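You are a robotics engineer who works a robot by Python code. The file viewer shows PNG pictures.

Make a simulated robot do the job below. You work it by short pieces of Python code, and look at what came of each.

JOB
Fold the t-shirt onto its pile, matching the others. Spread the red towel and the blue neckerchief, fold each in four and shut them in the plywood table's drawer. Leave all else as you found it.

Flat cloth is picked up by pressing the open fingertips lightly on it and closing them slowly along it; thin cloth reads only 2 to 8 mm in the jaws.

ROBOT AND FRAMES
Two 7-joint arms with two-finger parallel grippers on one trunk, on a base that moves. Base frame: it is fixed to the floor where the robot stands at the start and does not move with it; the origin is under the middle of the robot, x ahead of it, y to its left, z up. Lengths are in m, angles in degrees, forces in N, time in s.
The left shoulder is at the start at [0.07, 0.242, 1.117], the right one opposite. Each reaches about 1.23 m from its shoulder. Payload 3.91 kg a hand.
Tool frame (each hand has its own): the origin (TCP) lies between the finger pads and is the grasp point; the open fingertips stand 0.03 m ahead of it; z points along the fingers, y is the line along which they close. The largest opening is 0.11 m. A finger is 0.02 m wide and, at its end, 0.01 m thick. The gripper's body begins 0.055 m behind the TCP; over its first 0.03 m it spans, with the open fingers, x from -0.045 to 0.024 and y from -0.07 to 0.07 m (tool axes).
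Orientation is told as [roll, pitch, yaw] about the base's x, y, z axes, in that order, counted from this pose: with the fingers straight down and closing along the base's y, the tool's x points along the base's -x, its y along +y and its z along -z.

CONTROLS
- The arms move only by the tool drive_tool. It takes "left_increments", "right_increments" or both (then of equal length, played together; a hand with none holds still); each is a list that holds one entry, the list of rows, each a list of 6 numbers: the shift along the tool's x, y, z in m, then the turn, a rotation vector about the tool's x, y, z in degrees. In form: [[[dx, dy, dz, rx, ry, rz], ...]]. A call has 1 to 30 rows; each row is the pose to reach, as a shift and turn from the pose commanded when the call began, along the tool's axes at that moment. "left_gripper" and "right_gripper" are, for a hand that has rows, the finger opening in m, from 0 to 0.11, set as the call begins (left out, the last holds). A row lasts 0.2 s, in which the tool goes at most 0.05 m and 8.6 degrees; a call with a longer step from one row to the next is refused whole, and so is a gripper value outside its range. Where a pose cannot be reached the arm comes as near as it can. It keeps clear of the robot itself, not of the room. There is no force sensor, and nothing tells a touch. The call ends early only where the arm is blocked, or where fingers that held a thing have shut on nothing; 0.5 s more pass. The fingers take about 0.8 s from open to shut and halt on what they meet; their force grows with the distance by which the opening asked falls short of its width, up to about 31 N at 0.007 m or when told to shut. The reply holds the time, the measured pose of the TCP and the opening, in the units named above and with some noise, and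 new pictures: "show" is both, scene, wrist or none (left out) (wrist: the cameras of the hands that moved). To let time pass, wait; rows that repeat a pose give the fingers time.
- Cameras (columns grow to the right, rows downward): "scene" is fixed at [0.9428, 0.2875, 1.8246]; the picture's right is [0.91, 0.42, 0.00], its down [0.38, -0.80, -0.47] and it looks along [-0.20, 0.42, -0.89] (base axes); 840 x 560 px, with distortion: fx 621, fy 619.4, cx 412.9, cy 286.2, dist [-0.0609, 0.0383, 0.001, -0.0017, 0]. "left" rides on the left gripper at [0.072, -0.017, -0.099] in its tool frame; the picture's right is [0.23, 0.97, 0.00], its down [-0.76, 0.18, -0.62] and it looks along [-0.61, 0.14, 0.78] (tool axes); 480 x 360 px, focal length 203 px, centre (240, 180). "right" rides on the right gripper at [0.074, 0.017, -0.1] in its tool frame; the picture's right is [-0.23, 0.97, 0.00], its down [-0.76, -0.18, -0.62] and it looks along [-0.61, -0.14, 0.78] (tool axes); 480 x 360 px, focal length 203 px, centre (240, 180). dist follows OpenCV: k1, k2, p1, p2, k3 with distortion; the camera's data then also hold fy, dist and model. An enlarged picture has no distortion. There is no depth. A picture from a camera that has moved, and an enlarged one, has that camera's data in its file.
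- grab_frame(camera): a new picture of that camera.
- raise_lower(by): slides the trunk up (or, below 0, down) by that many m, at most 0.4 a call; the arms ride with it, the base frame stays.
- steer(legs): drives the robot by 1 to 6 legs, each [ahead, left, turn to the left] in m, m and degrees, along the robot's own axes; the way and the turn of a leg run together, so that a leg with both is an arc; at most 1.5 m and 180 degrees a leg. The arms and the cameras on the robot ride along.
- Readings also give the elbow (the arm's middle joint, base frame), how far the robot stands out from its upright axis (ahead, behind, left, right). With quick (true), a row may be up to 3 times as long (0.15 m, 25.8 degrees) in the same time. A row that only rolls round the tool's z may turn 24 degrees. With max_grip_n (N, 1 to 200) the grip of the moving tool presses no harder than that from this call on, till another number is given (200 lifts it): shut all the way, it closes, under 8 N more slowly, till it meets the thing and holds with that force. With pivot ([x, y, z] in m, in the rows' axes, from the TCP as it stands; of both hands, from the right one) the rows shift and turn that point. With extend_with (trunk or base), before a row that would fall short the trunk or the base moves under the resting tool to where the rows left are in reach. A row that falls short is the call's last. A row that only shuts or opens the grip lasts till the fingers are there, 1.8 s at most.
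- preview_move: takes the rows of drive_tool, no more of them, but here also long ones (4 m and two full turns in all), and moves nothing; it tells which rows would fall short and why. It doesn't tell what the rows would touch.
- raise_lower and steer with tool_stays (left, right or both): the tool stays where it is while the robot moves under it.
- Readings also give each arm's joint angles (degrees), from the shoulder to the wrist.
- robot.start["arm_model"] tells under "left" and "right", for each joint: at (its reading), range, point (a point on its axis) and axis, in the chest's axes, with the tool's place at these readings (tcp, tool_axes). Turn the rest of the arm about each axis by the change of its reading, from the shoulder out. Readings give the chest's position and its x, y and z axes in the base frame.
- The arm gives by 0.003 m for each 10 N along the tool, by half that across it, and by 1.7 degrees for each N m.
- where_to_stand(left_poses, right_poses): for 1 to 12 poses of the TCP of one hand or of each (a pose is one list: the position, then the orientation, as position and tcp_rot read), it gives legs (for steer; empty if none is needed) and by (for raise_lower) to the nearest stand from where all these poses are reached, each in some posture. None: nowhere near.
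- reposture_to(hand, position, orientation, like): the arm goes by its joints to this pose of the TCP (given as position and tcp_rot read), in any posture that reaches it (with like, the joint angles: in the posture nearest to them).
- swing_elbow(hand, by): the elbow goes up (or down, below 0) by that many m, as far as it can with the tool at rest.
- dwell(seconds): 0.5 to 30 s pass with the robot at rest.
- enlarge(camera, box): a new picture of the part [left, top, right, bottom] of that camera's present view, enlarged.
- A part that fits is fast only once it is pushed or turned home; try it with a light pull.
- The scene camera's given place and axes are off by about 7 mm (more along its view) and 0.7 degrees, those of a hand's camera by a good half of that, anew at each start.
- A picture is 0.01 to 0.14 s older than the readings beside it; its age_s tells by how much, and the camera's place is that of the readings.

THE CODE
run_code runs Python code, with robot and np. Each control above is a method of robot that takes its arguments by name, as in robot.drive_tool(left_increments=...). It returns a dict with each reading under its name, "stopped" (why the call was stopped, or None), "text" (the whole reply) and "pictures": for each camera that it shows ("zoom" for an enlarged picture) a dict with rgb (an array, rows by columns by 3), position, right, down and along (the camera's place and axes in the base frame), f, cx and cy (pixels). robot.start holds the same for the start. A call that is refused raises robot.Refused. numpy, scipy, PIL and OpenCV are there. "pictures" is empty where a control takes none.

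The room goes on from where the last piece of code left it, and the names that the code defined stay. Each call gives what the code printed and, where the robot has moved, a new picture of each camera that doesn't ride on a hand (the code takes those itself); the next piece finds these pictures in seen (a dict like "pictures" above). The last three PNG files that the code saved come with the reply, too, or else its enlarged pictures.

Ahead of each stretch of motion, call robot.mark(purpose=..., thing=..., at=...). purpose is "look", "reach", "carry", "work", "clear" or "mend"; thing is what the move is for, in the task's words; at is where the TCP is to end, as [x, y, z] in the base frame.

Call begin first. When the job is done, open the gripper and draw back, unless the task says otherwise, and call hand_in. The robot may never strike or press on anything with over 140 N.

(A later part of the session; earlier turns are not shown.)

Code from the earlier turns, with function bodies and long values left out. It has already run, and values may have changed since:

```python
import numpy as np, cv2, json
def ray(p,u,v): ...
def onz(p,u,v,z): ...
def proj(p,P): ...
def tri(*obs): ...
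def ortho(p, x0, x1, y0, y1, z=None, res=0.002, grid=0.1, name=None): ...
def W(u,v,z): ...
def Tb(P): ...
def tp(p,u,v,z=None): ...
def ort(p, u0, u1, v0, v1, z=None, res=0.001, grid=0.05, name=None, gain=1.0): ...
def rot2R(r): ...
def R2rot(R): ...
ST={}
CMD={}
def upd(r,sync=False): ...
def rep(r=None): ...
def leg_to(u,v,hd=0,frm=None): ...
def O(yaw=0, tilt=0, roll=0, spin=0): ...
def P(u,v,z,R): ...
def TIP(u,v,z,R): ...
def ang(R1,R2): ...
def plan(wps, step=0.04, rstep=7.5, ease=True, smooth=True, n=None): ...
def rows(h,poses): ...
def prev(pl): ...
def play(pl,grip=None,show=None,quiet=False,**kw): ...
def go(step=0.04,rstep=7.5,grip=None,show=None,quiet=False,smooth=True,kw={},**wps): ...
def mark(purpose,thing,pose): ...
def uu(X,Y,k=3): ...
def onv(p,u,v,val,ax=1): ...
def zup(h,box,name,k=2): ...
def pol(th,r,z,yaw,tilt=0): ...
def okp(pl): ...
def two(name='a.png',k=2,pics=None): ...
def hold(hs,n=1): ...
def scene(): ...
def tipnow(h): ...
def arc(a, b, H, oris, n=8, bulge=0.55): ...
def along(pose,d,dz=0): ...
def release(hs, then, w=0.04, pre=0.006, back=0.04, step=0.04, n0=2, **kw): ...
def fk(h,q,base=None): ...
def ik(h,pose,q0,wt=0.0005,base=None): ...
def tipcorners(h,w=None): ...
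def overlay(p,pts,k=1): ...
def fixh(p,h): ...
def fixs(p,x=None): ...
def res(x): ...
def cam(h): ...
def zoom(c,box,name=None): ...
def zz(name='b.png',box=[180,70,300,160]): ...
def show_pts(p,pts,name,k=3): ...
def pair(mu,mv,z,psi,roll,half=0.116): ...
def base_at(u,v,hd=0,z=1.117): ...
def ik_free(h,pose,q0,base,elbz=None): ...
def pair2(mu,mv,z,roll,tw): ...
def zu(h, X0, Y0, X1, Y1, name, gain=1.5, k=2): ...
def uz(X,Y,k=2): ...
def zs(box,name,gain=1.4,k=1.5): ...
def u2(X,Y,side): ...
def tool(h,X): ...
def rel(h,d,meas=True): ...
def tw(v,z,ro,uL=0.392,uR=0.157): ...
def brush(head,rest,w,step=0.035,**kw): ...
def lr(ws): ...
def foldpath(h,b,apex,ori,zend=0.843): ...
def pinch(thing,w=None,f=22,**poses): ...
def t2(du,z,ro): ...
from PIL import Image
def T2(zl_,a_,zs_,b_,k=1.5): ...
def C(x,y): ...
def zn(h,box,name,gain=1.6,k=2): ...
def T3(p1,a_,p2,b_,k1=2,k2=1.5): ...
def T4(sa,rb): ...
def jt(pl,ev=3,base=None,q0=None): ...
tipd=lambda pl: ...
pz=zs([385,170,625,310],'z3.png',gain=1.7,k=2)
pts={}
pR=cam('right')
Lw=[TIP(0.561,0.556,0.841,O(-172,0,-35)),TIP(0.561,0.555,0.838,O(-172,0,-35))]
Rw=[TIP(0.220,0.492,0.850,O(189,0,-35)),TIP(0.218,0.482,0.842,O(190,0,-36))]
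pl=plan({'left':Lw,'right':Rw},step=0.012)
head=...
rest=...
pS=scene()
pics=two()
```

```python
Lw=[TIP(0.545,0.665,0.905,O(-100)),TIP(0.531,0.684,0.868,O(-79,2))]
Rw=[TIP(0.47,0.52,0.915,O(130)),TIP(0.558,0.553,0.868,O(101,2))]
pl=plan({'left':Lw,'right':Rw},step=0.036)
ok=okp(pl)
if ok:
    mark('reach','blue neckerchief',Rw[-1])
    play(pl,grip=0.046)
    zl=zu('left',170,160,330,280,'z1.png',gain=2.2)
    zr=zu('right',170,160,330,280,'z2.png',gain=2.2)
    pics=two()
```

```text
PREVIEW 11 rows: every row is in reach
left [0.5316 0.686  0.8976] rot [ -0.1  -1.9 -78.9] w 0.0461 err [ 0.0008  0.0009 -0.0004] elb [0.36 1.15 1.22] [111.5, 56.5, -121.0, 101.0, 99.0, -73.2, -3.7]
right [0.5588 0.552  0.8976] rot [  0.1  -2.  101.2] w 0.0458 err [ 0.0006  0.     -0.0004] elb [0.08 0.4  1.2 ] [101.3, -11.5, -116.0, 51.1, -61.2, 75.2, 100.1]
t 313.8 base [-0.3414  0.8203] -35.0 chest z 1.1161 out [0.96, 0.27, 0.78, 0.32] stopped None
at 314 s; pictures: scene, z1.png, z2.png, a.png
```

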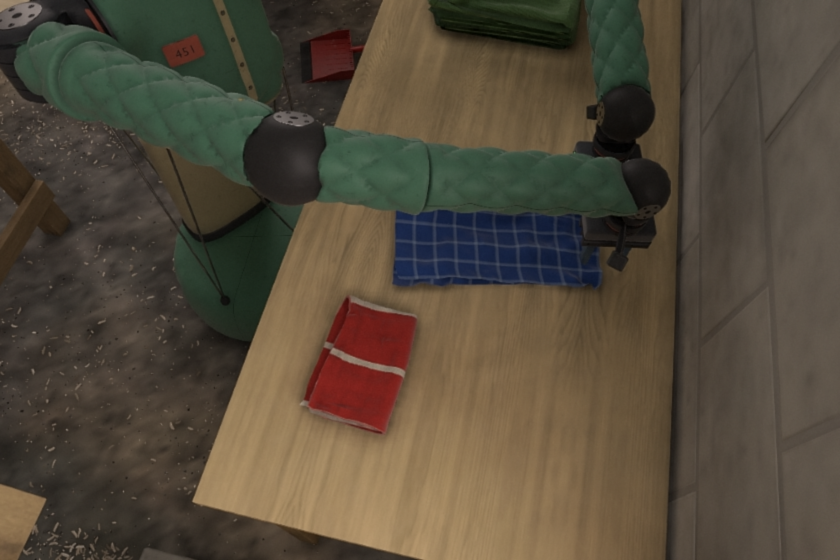

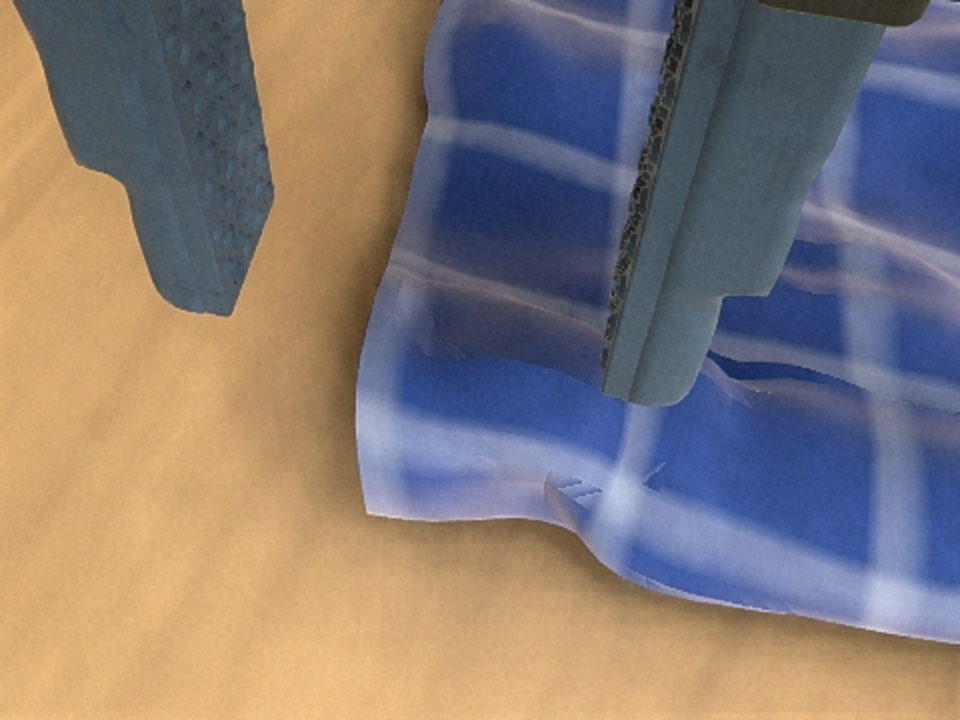

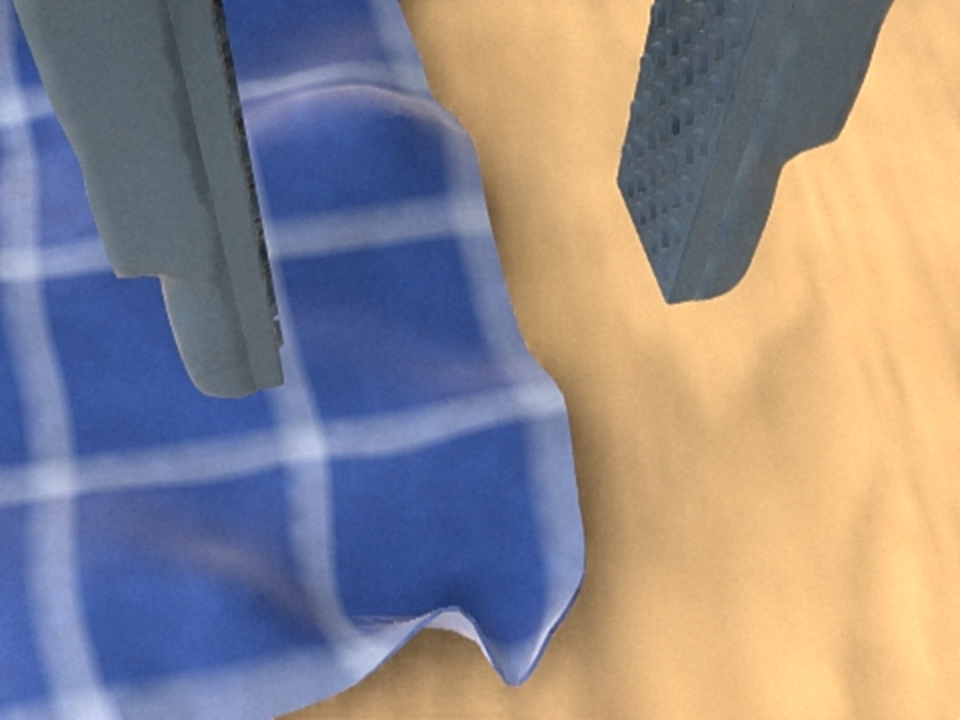

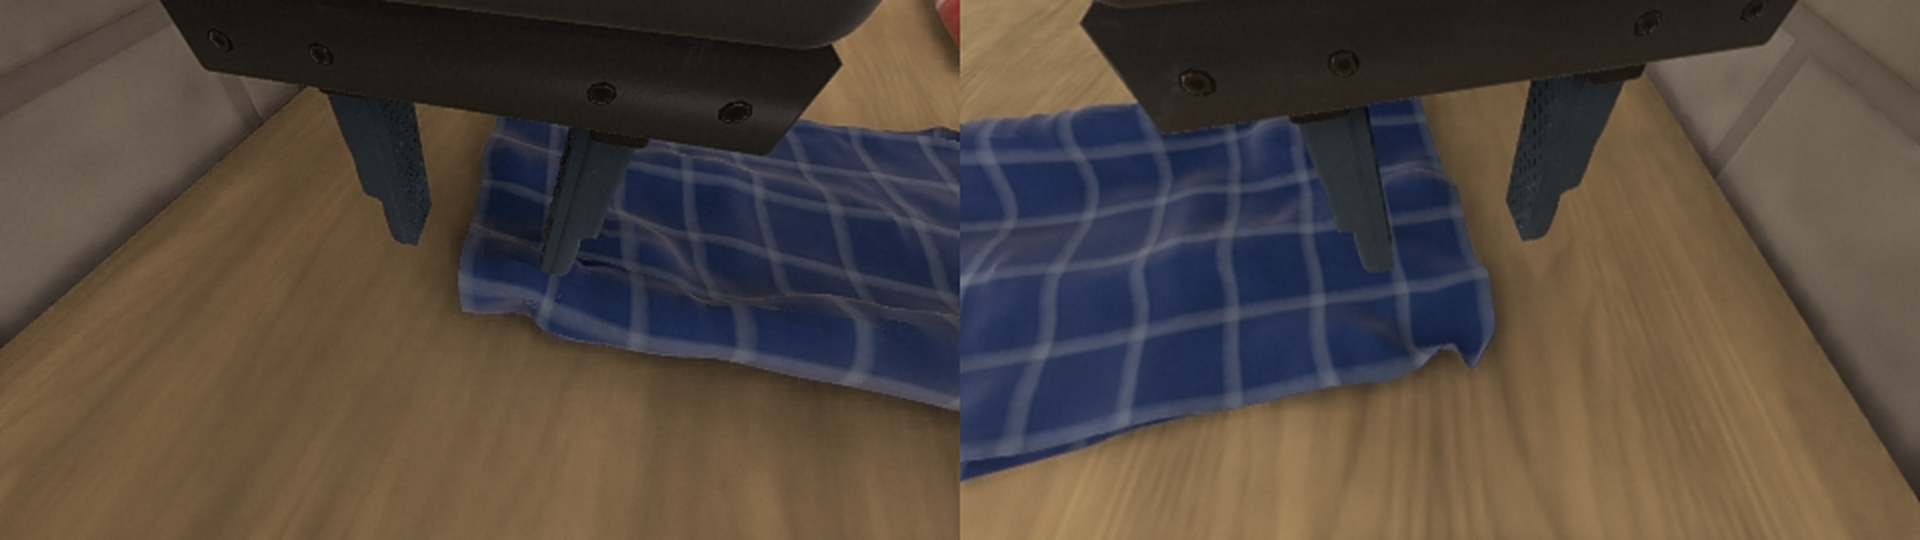

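```python
for nm,p_,px in [('L corner',zl,(367,514)),('L edge',zl,(357,410)),('L edge2',zl,(390,265)),('R corner',zr,(515,685)),('R edge0',zr,(584,560)),('R edge1',zr,(565,400)),('R edge2',zr,(490,210))]:
    print(nm,[np.round(tp(p_,*uz(*px),z)[:2],4) for z in (0.825,0.835)])
pz=zs([560,225,630,300],'z3.png',gain=1.9,k=1.5)
```

```text
L corner [array([0.5345, 0.6988]), array([0.5325, 0.7024])]
L edge [array([0.5428, 0.6851]), array([0.5403, 0.6895])]
L edge2 [array([0.5493, 0.6599]), array([0.5464, 0.6657])]
R corner [array([0.5643, 0.5169]), array([0.5638, 0.5143])]
R edge0 [array([0.575 , 0.5329]), array([0.5738, 0.5293])]
R edge1 [array([0.5748, 0.5571]), array([0.5736, 0.5521])]
R edge2 [array([0.5656, 0.5928]), array([0.5649, 0.5856])]
at 314 s; pictures: z3.png
```

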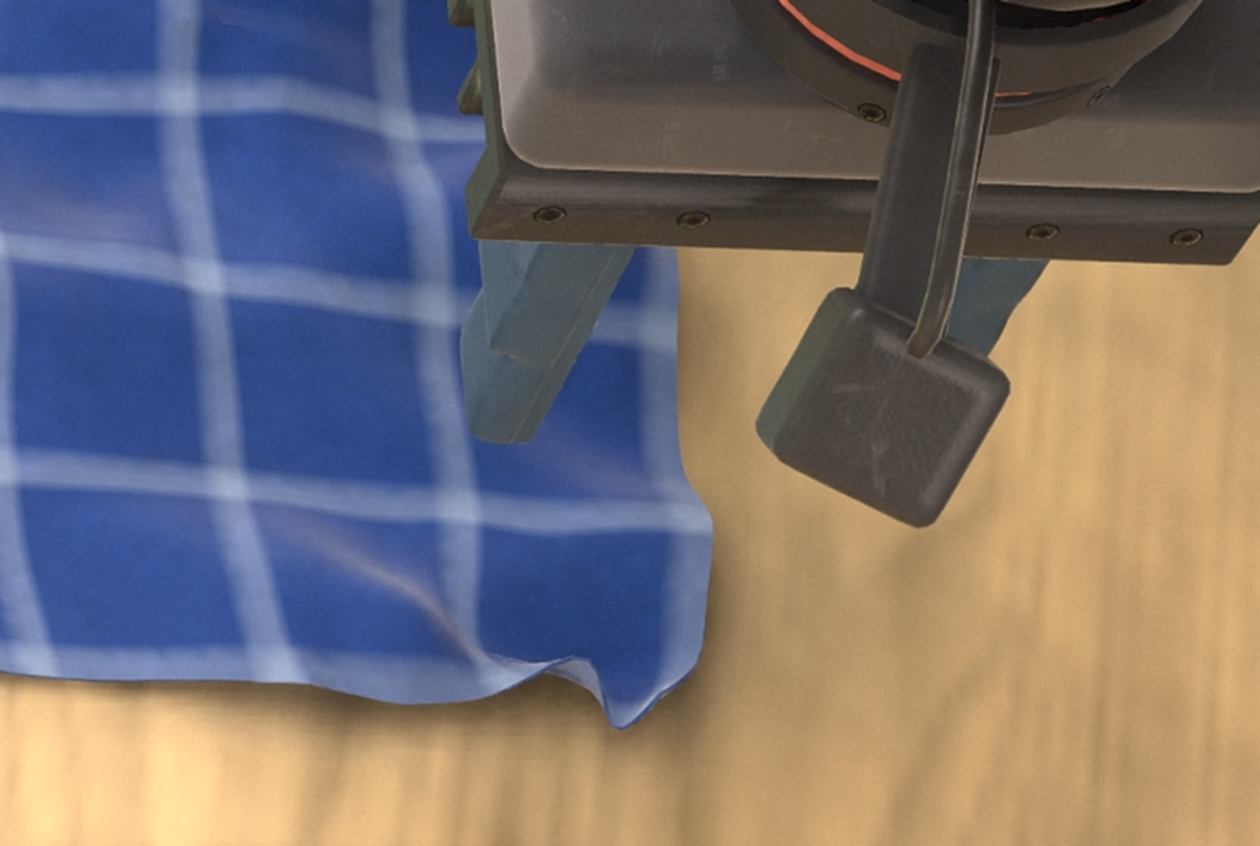

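```python
pinch('blue neckerchief',f=24,left=TIP(0.5275,0.680,0.8203,O(-77,1,-3)),right=TIP(0.5595,0.556,0.8203,O(101,1,3)))
zl=zu('left',180,160,310,257,'z1.png',gain=2.4)
zr=zu('right',180,160,320,265,'z2.png',gain=2.4)
```

```text
left [0.53   0.6812 0.8511] rot [ -3.3  -1.3 -76.9] w 0.0108 err [0.0011 0.0003 0.0008] elb [0.37 1.14 1.2 ] [107.8, 55.3, -121.5, 98.9, 100.6, -70.8, -3.2]
right [0.5612 0.5552 0.8505] rot [  3.1  -1.1 100.9] w 0.0021 err [ 0.0001 -0.0005  0.0002] elb [0.09 0.42 1.17] [97.8, -14.2, -117.8, 46.6, -62.0, 76.9, 98.9]
t 319.4 base [-0.3414  0.8203] -35.0 chest z 1.1152 out [0.96, 0.27, 0.77, 0.32] stopped None
at 319 s; pictures: scene, z1.png, z2.png
```

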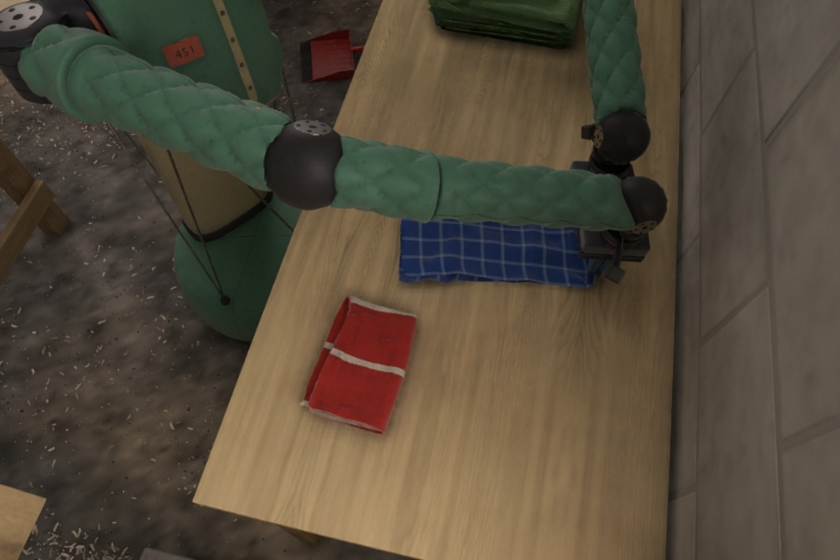

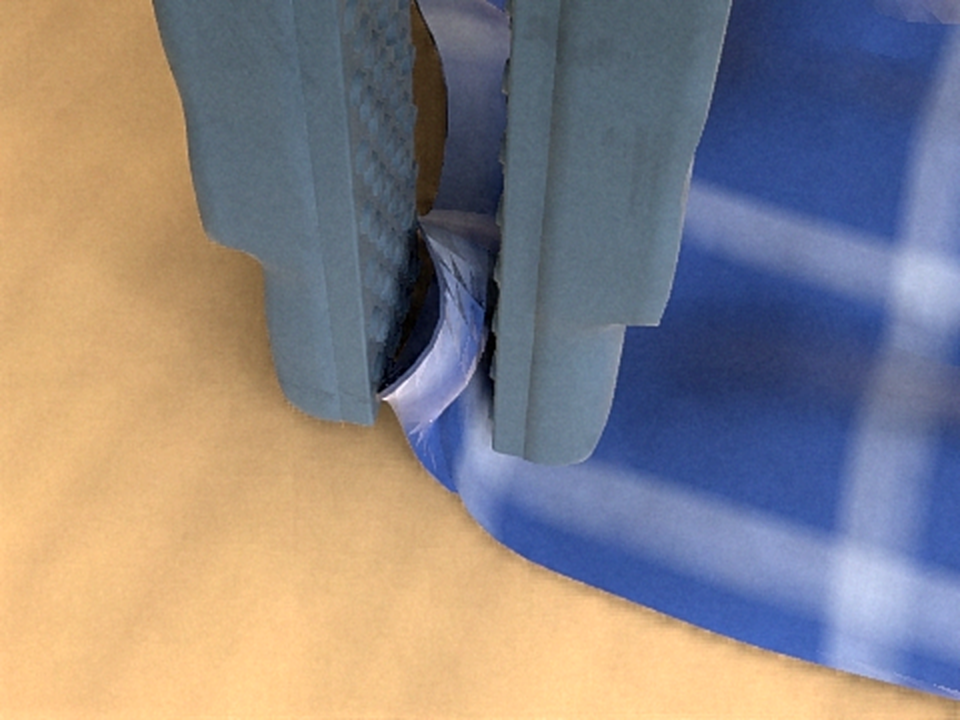

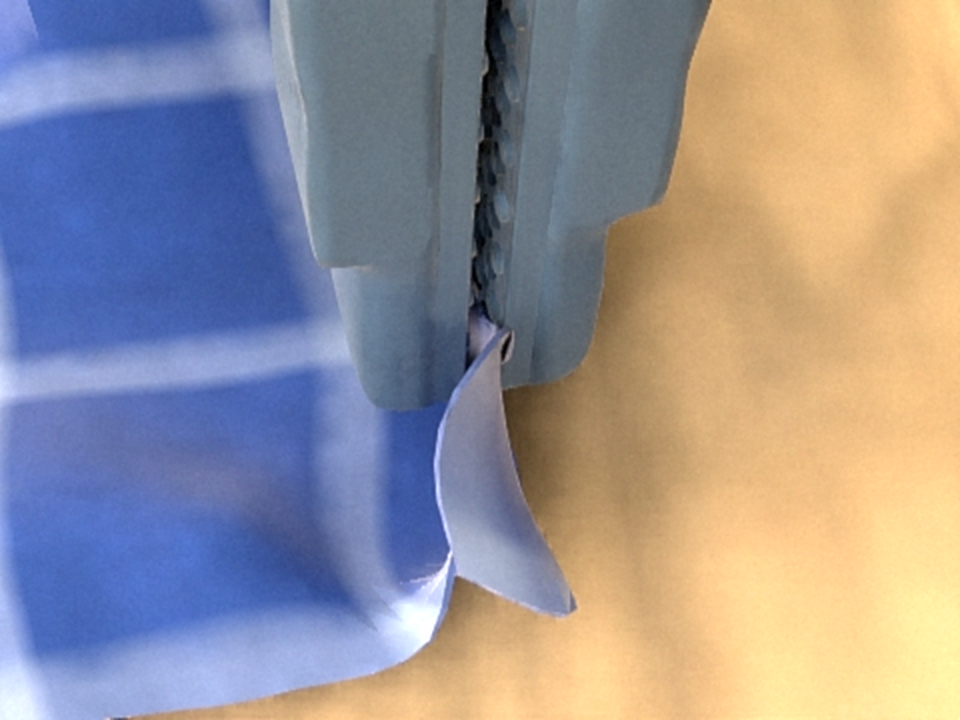

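```python
mark('work','blue neckerchief',CMD['right'])
play(hold(['left','right']),grip=0.0,max_grip_n=24,quiet=True)
a0=tipnow('left');b0=tipnow('right')
go(step=0.02,left=[TIP(a0[0]-0.028,a0[1]-0.006,0.856,O(-77,2,-2))],right=[TIP(b0[0]-0.028,b0[1]-0.006,0.856,O(101,2,2))])
pz=zs([545,230,625,300],'z3.png',gain=2.0,k=1.5)
zr=zu('right',160,170,330,297,'z2.png',gain=2.4)
zl=zu('left',170,170,330,290,'z1.png',gain=2.4)
```

```text
left [0.5016 0.6755 0.8854] rot [ -1.9  -1.9 -77. ] w 0.0106 err [ 0.0013  0.0002 -0.0006] elb [0.36 1.15 1.22] [111.1, 56.0, -121.5, 103.7, 99.7, -71.9, 0.9]
right [0.533  0.5488 0.8861] rot [  2.   -1.8 101. ] w 0.0021 err [ 0.0003 -0.0004  0.0001] elb [0.07 0.38 1.21] [101.9, -9.3, -116.5, 56.5, -61.7, 74.9, 102.6]
t 321.6 base [-0.3414  0.8203] -35.0 chest z 1.1166 out [0.94, 0.27, 0.78, 0.32] stopped None
at 322 s; pictures: scene, z3.png, z2.png, z1.png
```

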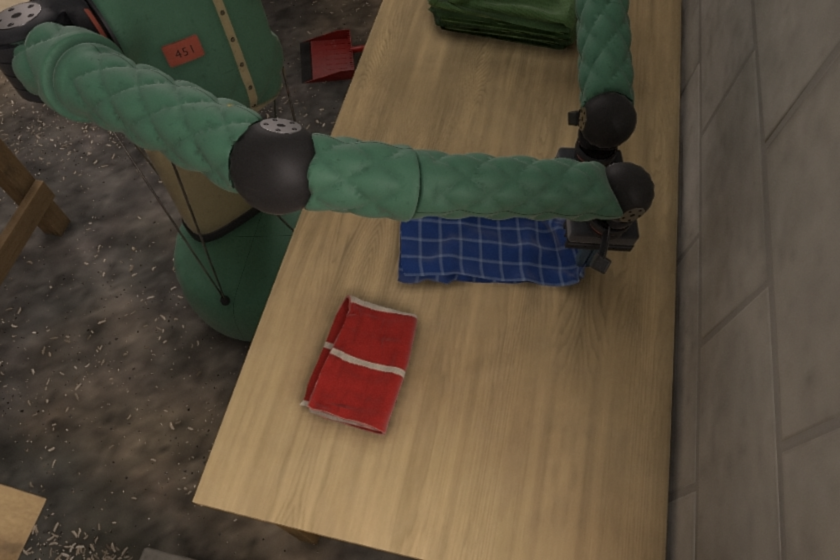

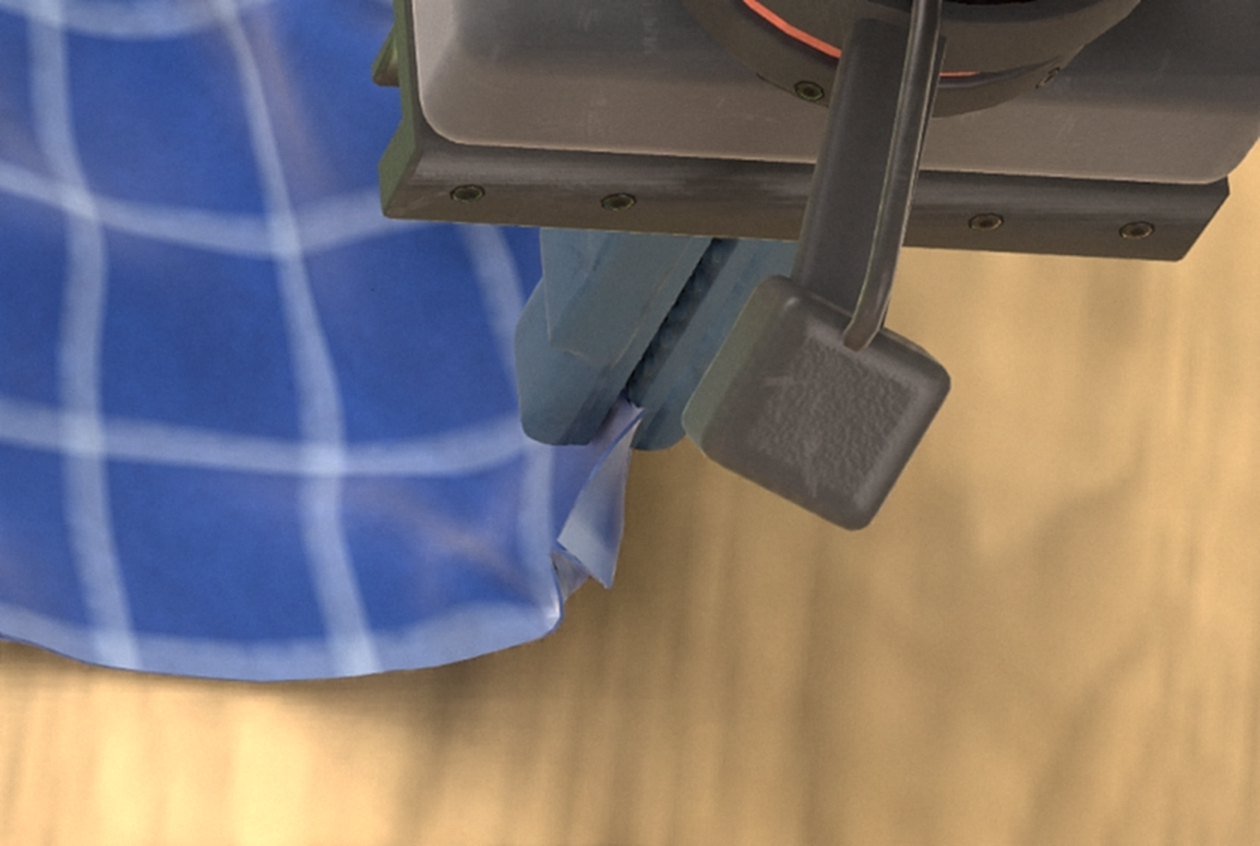

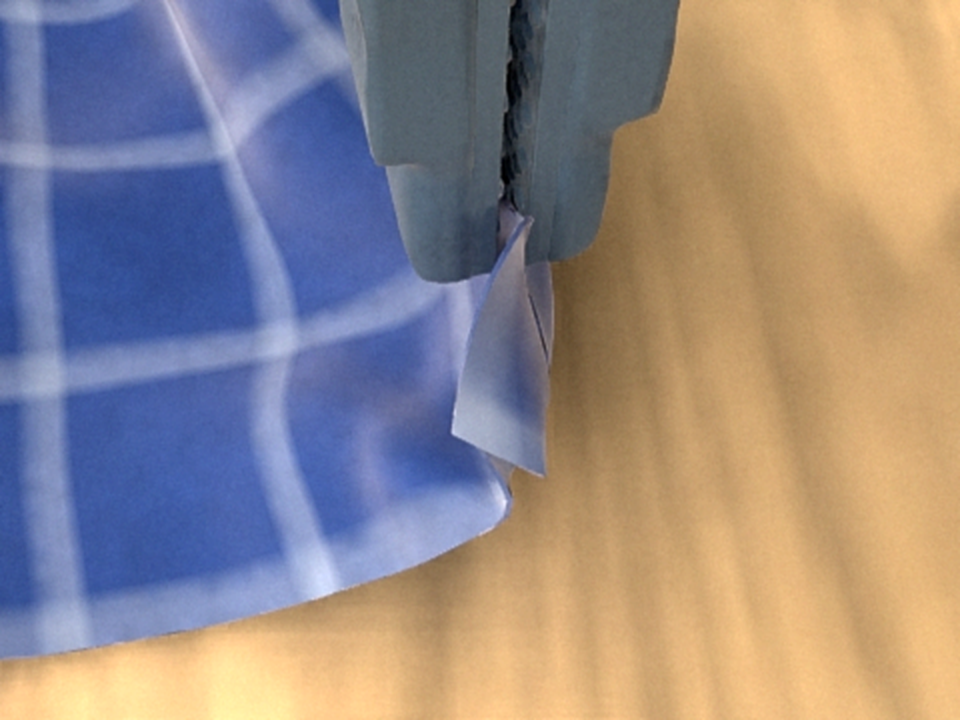

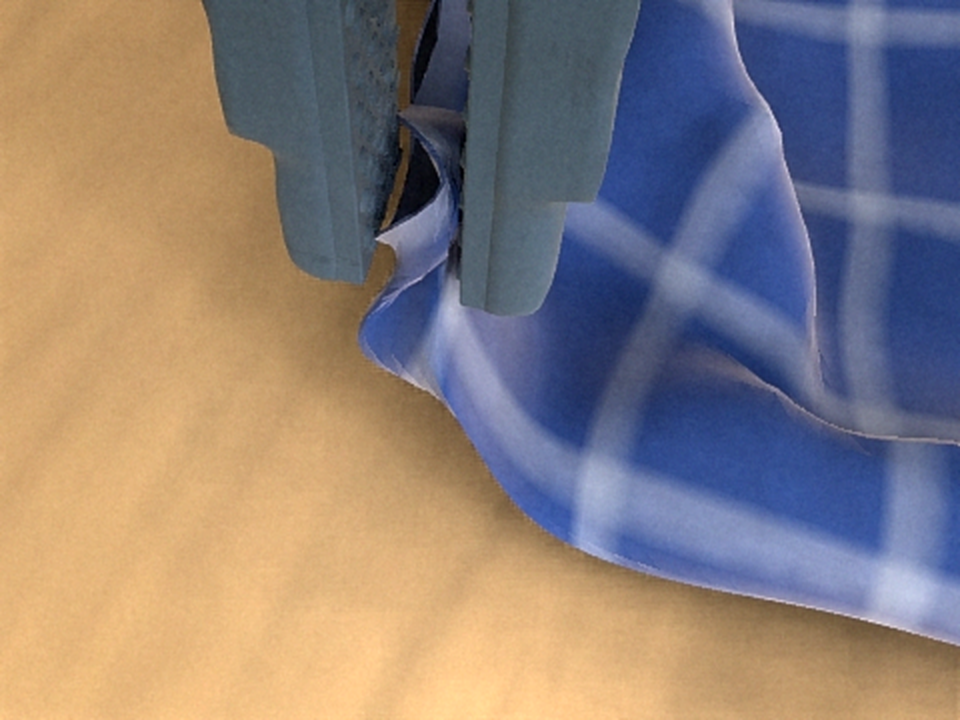

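```python
pS=scene(); nh=tp(pS,400,282,0.826); print('near hem corner',np.round(nh,4))
ax=np.array([0.98,0.199]); 
Le=np.array([0.207,0.620]); Re=np.array([0.237,0.492])
La=a0[:2]+(Le-a0[:2])*0.5; Ra=b0[:2]+(Re-b0[:2])*0.5
def LP(p,z,s): return TIP(p[0],p[1],z,O(-77,3,33*s))
def RP(p,z,s): return TIP(p[0],p[1],z,O(102,3,-33*s))
Lw=[LP(a0[:2]+(Le-a0[:2])*0.3,0.934,0),LP(La,0.974,0.1)]
Rw=[RP(b0[:2]+(Re-b0[:2])*0.3,0.934,0),RP(Ra,0.974,0.1)]
pl=plan({'left':Lw,'right':Rw},step=0.028)
assert okp(pl)
mark('work','blue neckerchief',RP(Re,0.845,1))
play(pl)
pz=zs([380,170,560,310],'z3.png',gain=2.0,k=1.5)
pics=two()
```

```text
near hem corner [0.2178 0.4511 0.826 ]
PREVIEW 8 rows: every row is in reach
left [0.3663 0.6516 1.0036] rot [  3.3  -3.2 -76.8] w 0.0106 err [ 0.0011  0.0005 -0.0003] elb [0.34 1.16 1.28] [121.6, 55.5, -118.2, 120.2, 99.6, -78.1, 18.4]
right [0.3964 0.5222 1.0046] rot [ -3.4  -2.9 102.2] w 0.0021 err [-0.0005  0.0001  0.0007] elb [-0.04  0.26  1.33] [115.4, 7.5, -114.1, 87.2, -61.6, 68.2, 112.5]
t 324.0 base [-0.3414  0.8203] -35.0 chest z 1.1158 out [0.84, 0.27, 0.77, 0.36] stopped None
at 324 s; pictures: scene, z3.png, a.png
```

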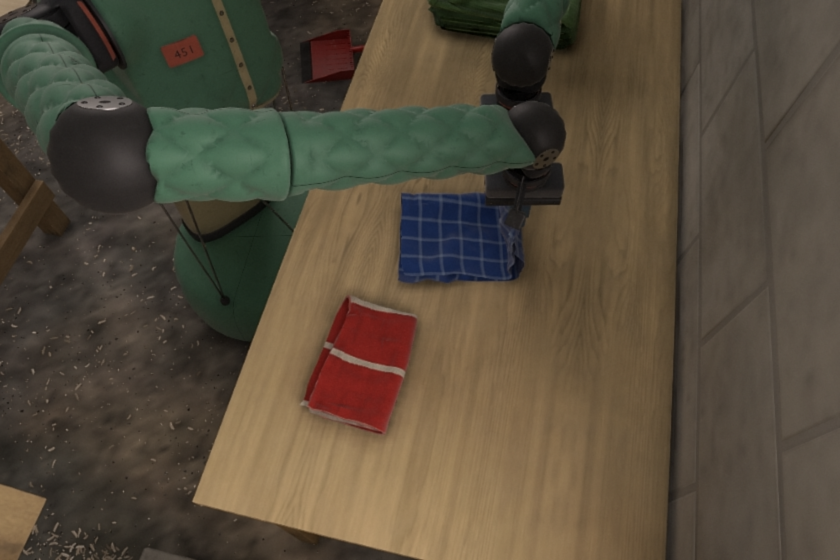

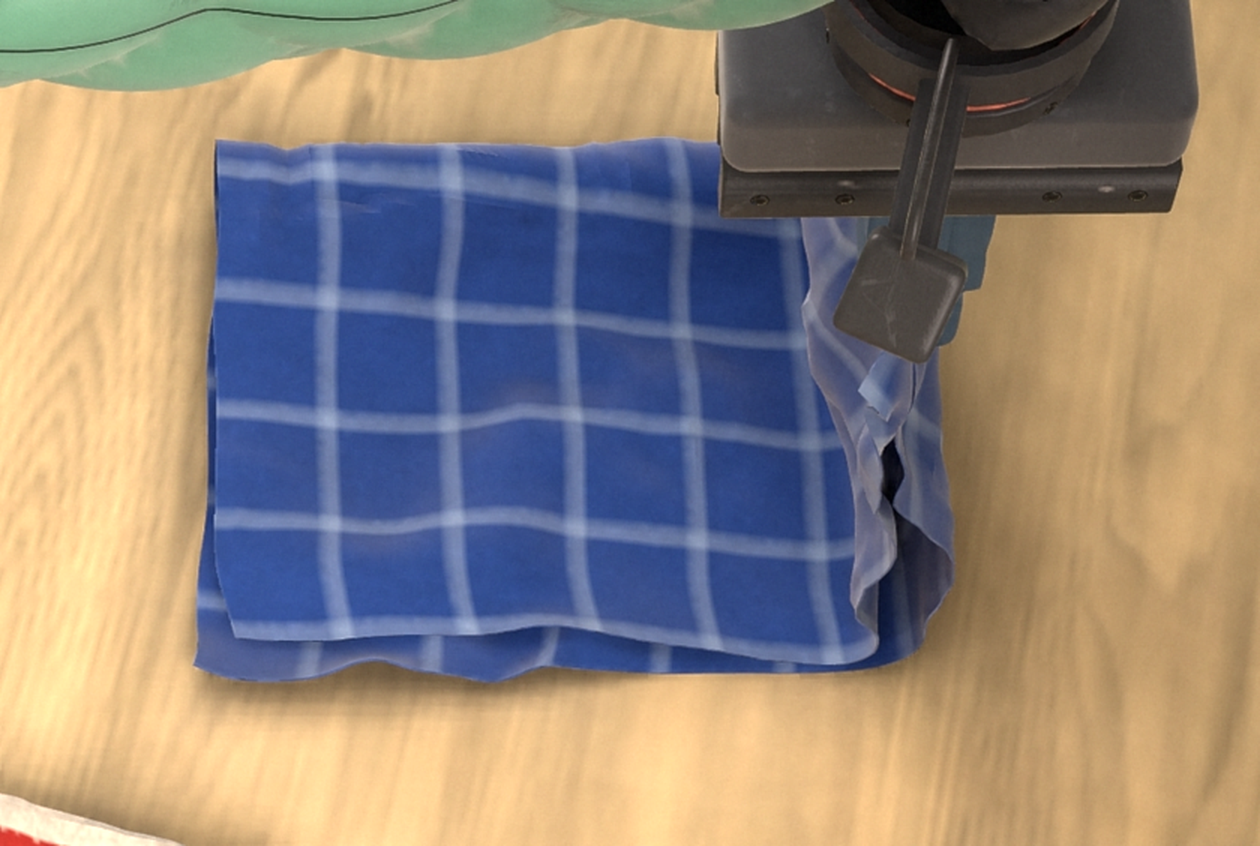

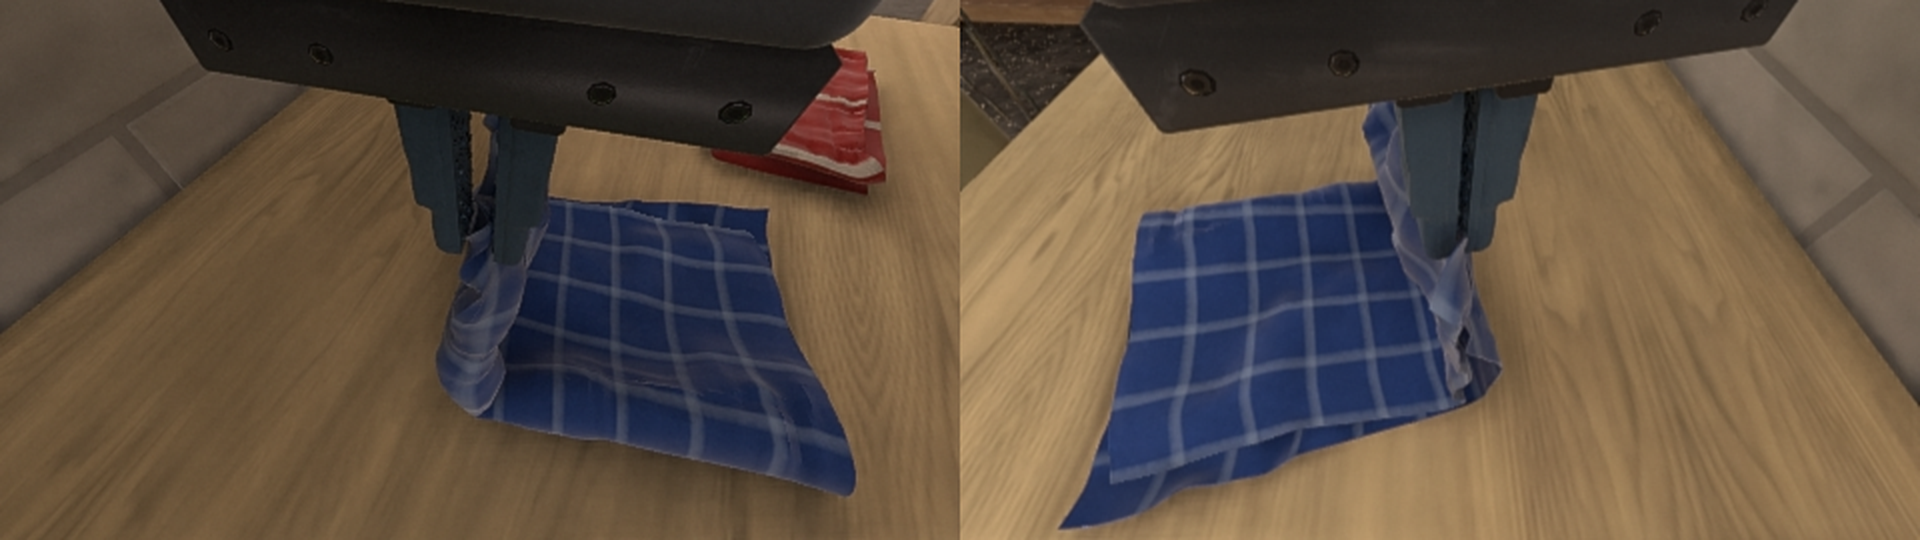

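```python
for nm,px,z in [('hem corner low',(195,665),0.826),('hem corner top',(236,637),0.832),('fold corner',(216,140),0.84),('stripe5 hem',(828,655),0.828),('stripe5 fold',(792,225),0.835),('bend top',(876,640),0.832),('bend low',(950,580),0.84)]:
    print(nm,np.round(tp(pz,px[0]/1.5,px[1]/1.5,z),4))
r=tri((pz,216/1.5,140/1.5),(pics[1],)+tuple(u2(1143,213,'r')));print(np.round(Tb(r[0]),4),r[1])
r=tri((pz,236/1.5,637/1.5),(pics[1],)+tuple(u2(1112,483,'r')));print(np.round(Tb(r[0]),4),r[1])
r=tri((pz,195/1.5,665/1.5),(pics[1],)+tuple(u2(1059,528,'r')));print(np.round(Tb(r[0]),4),r[1])
print(tipnow('left'),tipnow('right'))
```

```text
hem corner low [0.2132 0.4544 0.826 ]
hem corner top [0.2238 0.4635 0.832 ]
fold corner [0.1751 0.6365 0.84  ]
stripe5 hem [0.3994 0.501  0.828 ]
stripe5 fold [0.3621 0.65   0.835 ]
bend top [0.4125 0.5071 0.832 ]
bend low [0.4306 0.5282 0.84  ]
[0.1775 0.6248 0.8508] [0.0031, 0.0031]
[0.2245 0.4639 0.8286] [0.0017, 0.0017]
[0.2163 0.4456 0.8405] [0.0013, 0.0013]
[0.3673 0.65   0.974 ] [0.3983 0.524  0.974 ]
at 324 s; pictures: none, as the robot has not moved
```

```python
Le=np.array([0.203,0.617]); Re=np.array([0.233,0.492])
arc=[(0.120,0.984,0.25),(0.060,0.950,0.55),(0.018,0.897,0.85)]
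Lw=[LP(Le+ax*d,z+0.004,s) for d,z,s in arc]+[LP(Le,0.860,1)]
Rw=[RP(Re+ax*d,z,s) for d,z,s in arc]+[RP(Re,0.848,1)]
pl=plan({'left':Lw,'right':Rw},step=0.026)
ok=okp(pl)
if ok:
    mark('work','blue neckerchief',Rw[-1])
    play(pl)
    pz=zs([360,160,560,310],'z3.png',gain=2.0,k=1.5)
    pics=two()
```

```text
PREVIEW 11 rows: every row is in reach
left [0.1873 0.6138 0.885 ] rot [ 32.9  -2.9 -76.7] w 0.0109 err [ 0.0006 -0.0008 -0.0001] elb [0.36 0.92 1.31] [116.0, 30.3, -126.3, 138.6, 70.4, -87.2, 66.3]
right [0.2176 0.4866 0.8736] rot [-32.9  -3.1 102.2] w 0.0021 err [ 0.0004 -0.0007  0.0005] elb [-0.18  0.11  1.24] [106.8, 30.6, -118.0, 124.5, -118.7, 43.1, 151.6]
t 327.4 base [-0.3414  0.8203] -35.0 chest z 1.1164 out [0.68, 0.27, 0.58, 0.58] stopped None
at 327 s; pictures: scene, z3.png, a.png
```

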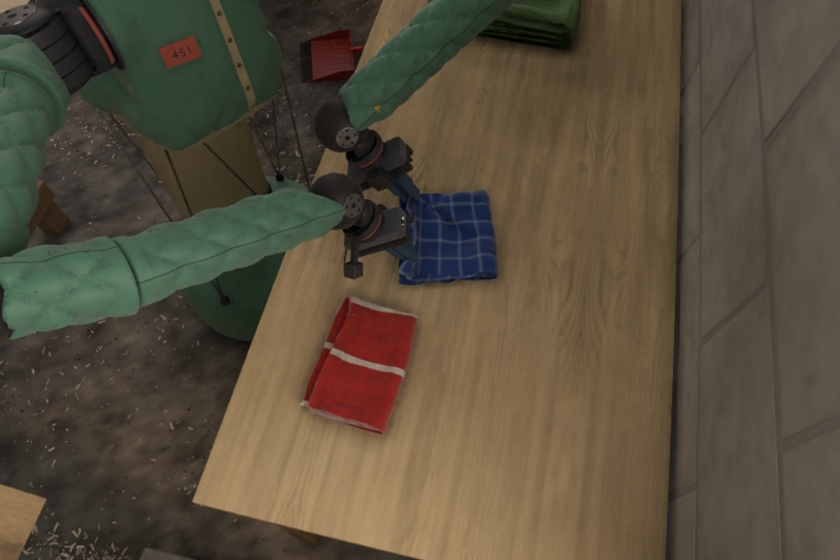

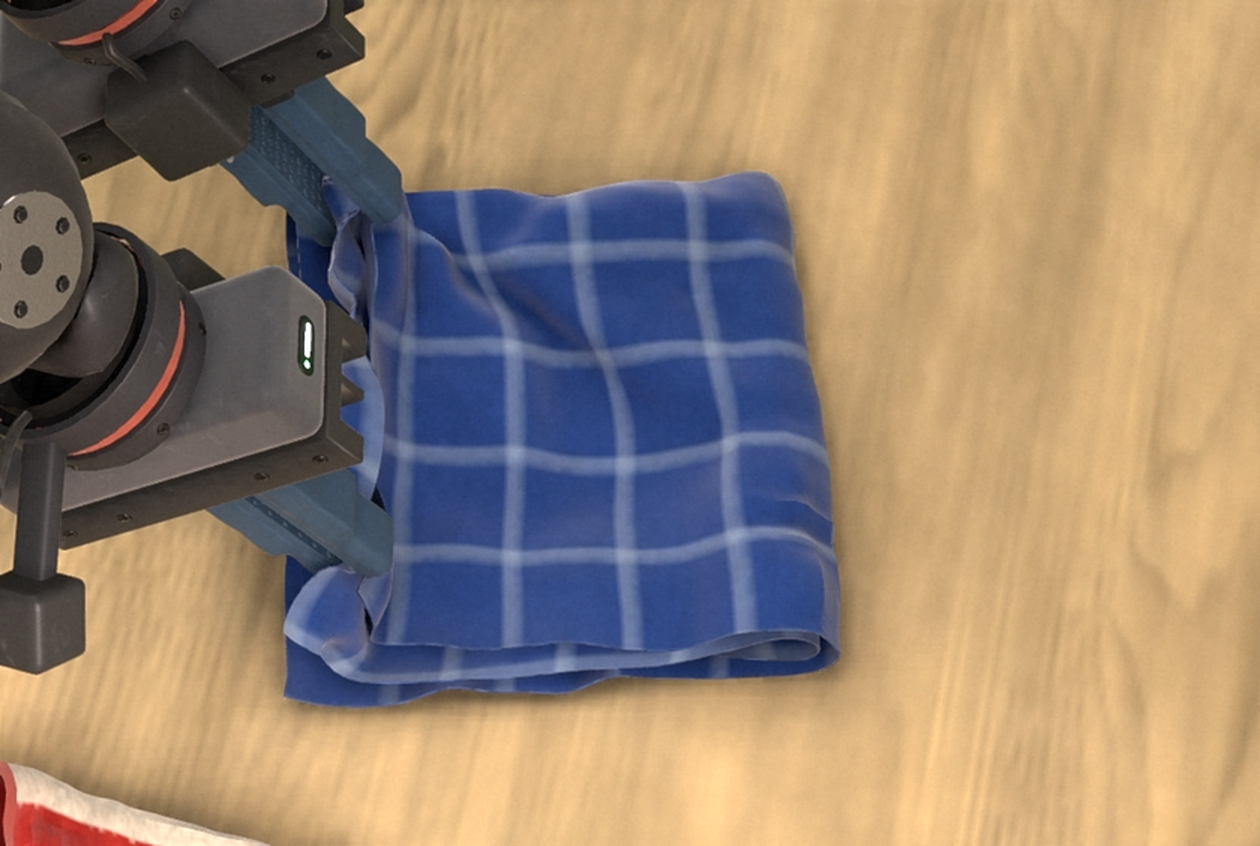

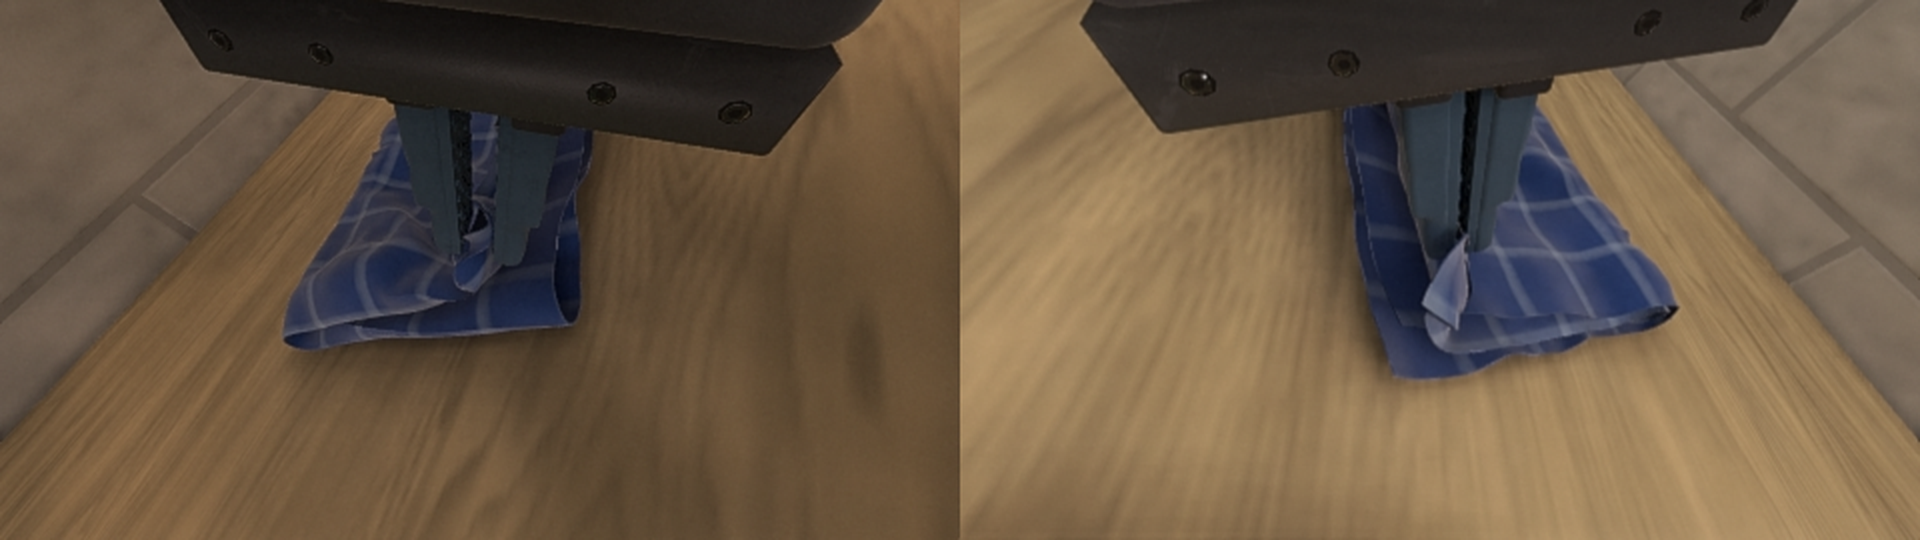

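```python
head={'left':[CMD['left'],LP(Le-ax*0.004,0.860,0.9)],
      'right':[CMD['right'],RP(Re-ax*0.004,0.847,0.9)]}
rest=lr([(LP(Le-ax*0.05,0.853,0.3),RP(Re-ax*0.05,0.842,0.3)),
         (LP(Le-ax*0.066,0.885,0.3),RP(Re-ax*0.062,0.878,0.15)),
         (TIP(0.11,0.66,0.97,O(-90,0,18)),TIP(0.17,0.42,0.97,O(112,0,0)))])
mark('clear','blue neckerchief',rest['right'][-1])
brush(head,rest,0.038,step=0.035)
pz=zs([360,160,560,310],'z3.png',gain=2.0,k=1.5)
pics=two()
```

```text
PREVIEW 10 rows: left hand would fall short: row 9, 10 (row 9: joint 4 at its end (1 is at the shoulder); short by 0.011 m and 1.0 degrees; the last pose is in reach with the trunk moved by -0.1 m; with extend_with the robot looks for a place from which the rows are in reach)
Traceback (most recent call last):
  File "code136", line 7, in <module>
    brush(head,rest,0.038,step=0.035)
    ~~~~~^^^^^^^^^^^^^^^^^^^^^^^^^^^^
  File "code78", line 7, in brush
    assert okp(pl)
           ~~~^^^^
AssertionError
at 327 s; pictures: scene
```

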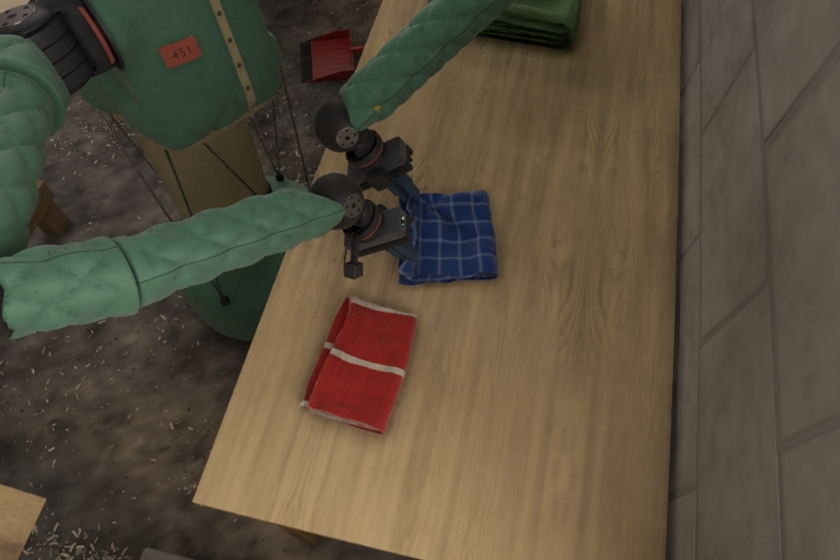

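```python
qL=np.array(ST['left_joint angles']);qR=np.array(ST['right_joint angles'])
def chk(h,nm,pose,q0,B):
    q,e=ik(h,pose,np.array(q0,float),base=B); print(' ',h,nm,np.round(q),round(e,3),np.round(Tb(fk(h,q,B)[2][3]),2)); return q
for st in [(-0.38,0.57,35),(-0.36,0.58,25)]:
    B=base_at(*st);print(st)
    q=chk('left','H1',P(-0.027,1.145,0.75,O(-60,0,78)),[95,40,-110,120,80,-60,0],B)
    chk('left','H2',P(-0.33,1.145,0.75,O(-60,0,78)),q,B)
    chk('left','N',TIP(0.35,0.655,0.82,O(-77)),[105,0,-115,90,105,-70,-20],B)
    chk('right','N',TIP(0.385,0.525,0.82,O(101)),[108,30,-110,110,-65,70,40],B)
    chk('left','D',TIP(-0.22,1.25,0.73,O(0,15)),[105,40,-115,120,100,-70,-20],B)
    chk('right','D',TIP(-0.08,1.25,0.73,O(180,0,20)),[100,-10,-115,70,-65,70,100],B)
    chk('right','T',TIP(0.25,0.28,0.82,O(90)),[108,50,-110,130,-65,70,60],B)
    chk('right','TD',TIP(-0.13,1.04,0.73,O(180,0,20)),[100,-10,-115,100,-65,70,100],B)
    chk('left','T',TIP(0.25,0.365,0.82,O(-90)),[105,-10,-115,90,105,-70,-20],B)
```

```text
(-0.38, 0.57, 35)
  left H1 [  76.   64. -122.  133.  -33.  -70.   24.] 0.0 [-0.52  1.33  1.03]
  left H2 [  62.  102. -129.  142.  -71.  -56.   40.] 0.0 [-0.83  1.19  1.13]
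  left N [ 102.   -8. -111.   84.  106.  -69.  -25.] 0.0 [0.04 1.   1.21]
  right N [ 108.   78. -118.  121.  -92.   80.  156.] 0.0 [0.24 0.05 1.13]
  left D [  98.   92. -121.  130.   74.  -58.    5.] 0.0 [-0.75  1.25  1.1 ]
  right D [  91.  -23. -115.   59.  -67.   88.  113.] 0.0 [0.08 0.88 1.1 ]
  right T [  97.  115. -104.  137.  -98.   88.  147.] 0.0 [-0.05 -0.12  1.06]
  right TD [ 105.  -13. -122.   99.  -61.   68.  131.] 0.0 [0.15 0.82 1.23]
  left T [ 79. -23. -90.  87.  80. -88. -15.] 0.276 [0.07 0.87 1.02]
(-0.36, 0.58, 25)
  left H1 [  75.   77. -127.  138.  -39.  -75.   27.] 0.0 [-0.49  1.36  1.05]
  left H2 [  54.  110. -134.  143.  -80.  -66.   47.] 0.0 [-0.74  1.23  1.18]
  left N [ 104.    2. -114.   93.  105.  -66.  -17.] 0.0 [0.09 1.03 1.23]
  right N [ 111.   63. -124.  119.  -88.   73.  156.] 0.0 [0.24 0.07 1.18]
  left D [  95.  111. -118.  134.   72.  -60.    1.] 0.0 [-0.76  1.23  1.08]
  right D [  71.  -23.  -90.   67. -101.  100.  116.] 0.444 [0.12 0.8  0.95]
  right T [ 101.  102. -109.  136.  -97.   87.  150.] 0.0 [-0.03 -0.13  1.07]
  right TD [ 104.  -22. -119.   96.  -62.   70.  129.] 0.0 [0.14 0.8  1.21]
  left T [ 105.  -21. -108.   89.  106.  -67.  -10.] 0.0 [0.13 0.81 1.23]
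at 327 s; pictures: none, as the robot has not moved
```

```python
head={'left':[CMD['left'],LP(Le-ax*0.004,0.860,0.9)],
      'right':[CMD['right'],RP(Re-ax*0.004,0.847,0.9)]}
rest=lr([(LP(Le-ax*0.05,0.853,0.3),RP(Re-ax*0.05,0.842,0.3)),
         (LP(Le-ax*0.064,0.885,0.25),RP(Re-ax*0.060,0.878,0.15)),
         (TIP(0.135,0.62,0.935,O(-85,0,8)),TIP(0.178,0.43,0.915,O(135))),
         (TIP(0.135,0.635,0.97,O(-92,0,8)),TIP(0.197,0.378,0.890,O(177)))])
mark('clear','blue neckerchief',rest['right'][-1])
brush(head,rest,{'left':0.040,'right':0.044},step=0.035)
pz=zs([330,160,530,340],'z3.png',gain=2.0,k=1.5)
pics=two()
```

```text
PREVIEW 17 rows: every row is in reach
left [0.1315 0.635  0.9998] rot [  7.9  -0.2 -91.8] w 0.0399 err [ 0.0006 -0.0002  0.0001] elb [0.35 1.05 1.33] [121.8, 43.3, -111.8, 141.1, 98.2, -77.8, 36.2]
right [0.1967 0.3776 0.9199] rot [  0.1  -0.1 176.8] w 0.0438 err [-0.0003 -0.0004 -0.0001] elb [-0.2   0.11  1.27] [111.1, 31.9, -115.5, 112.4, -78.6, 70.6, 42.8]
t 331.8 base [-0.3414  0.8203] -35.0 chest z 1.1171 out [0.79, 0.27, 0.68, 0.59] stopped None
at 332 s; pictures: scene, z3.png, a.png
```

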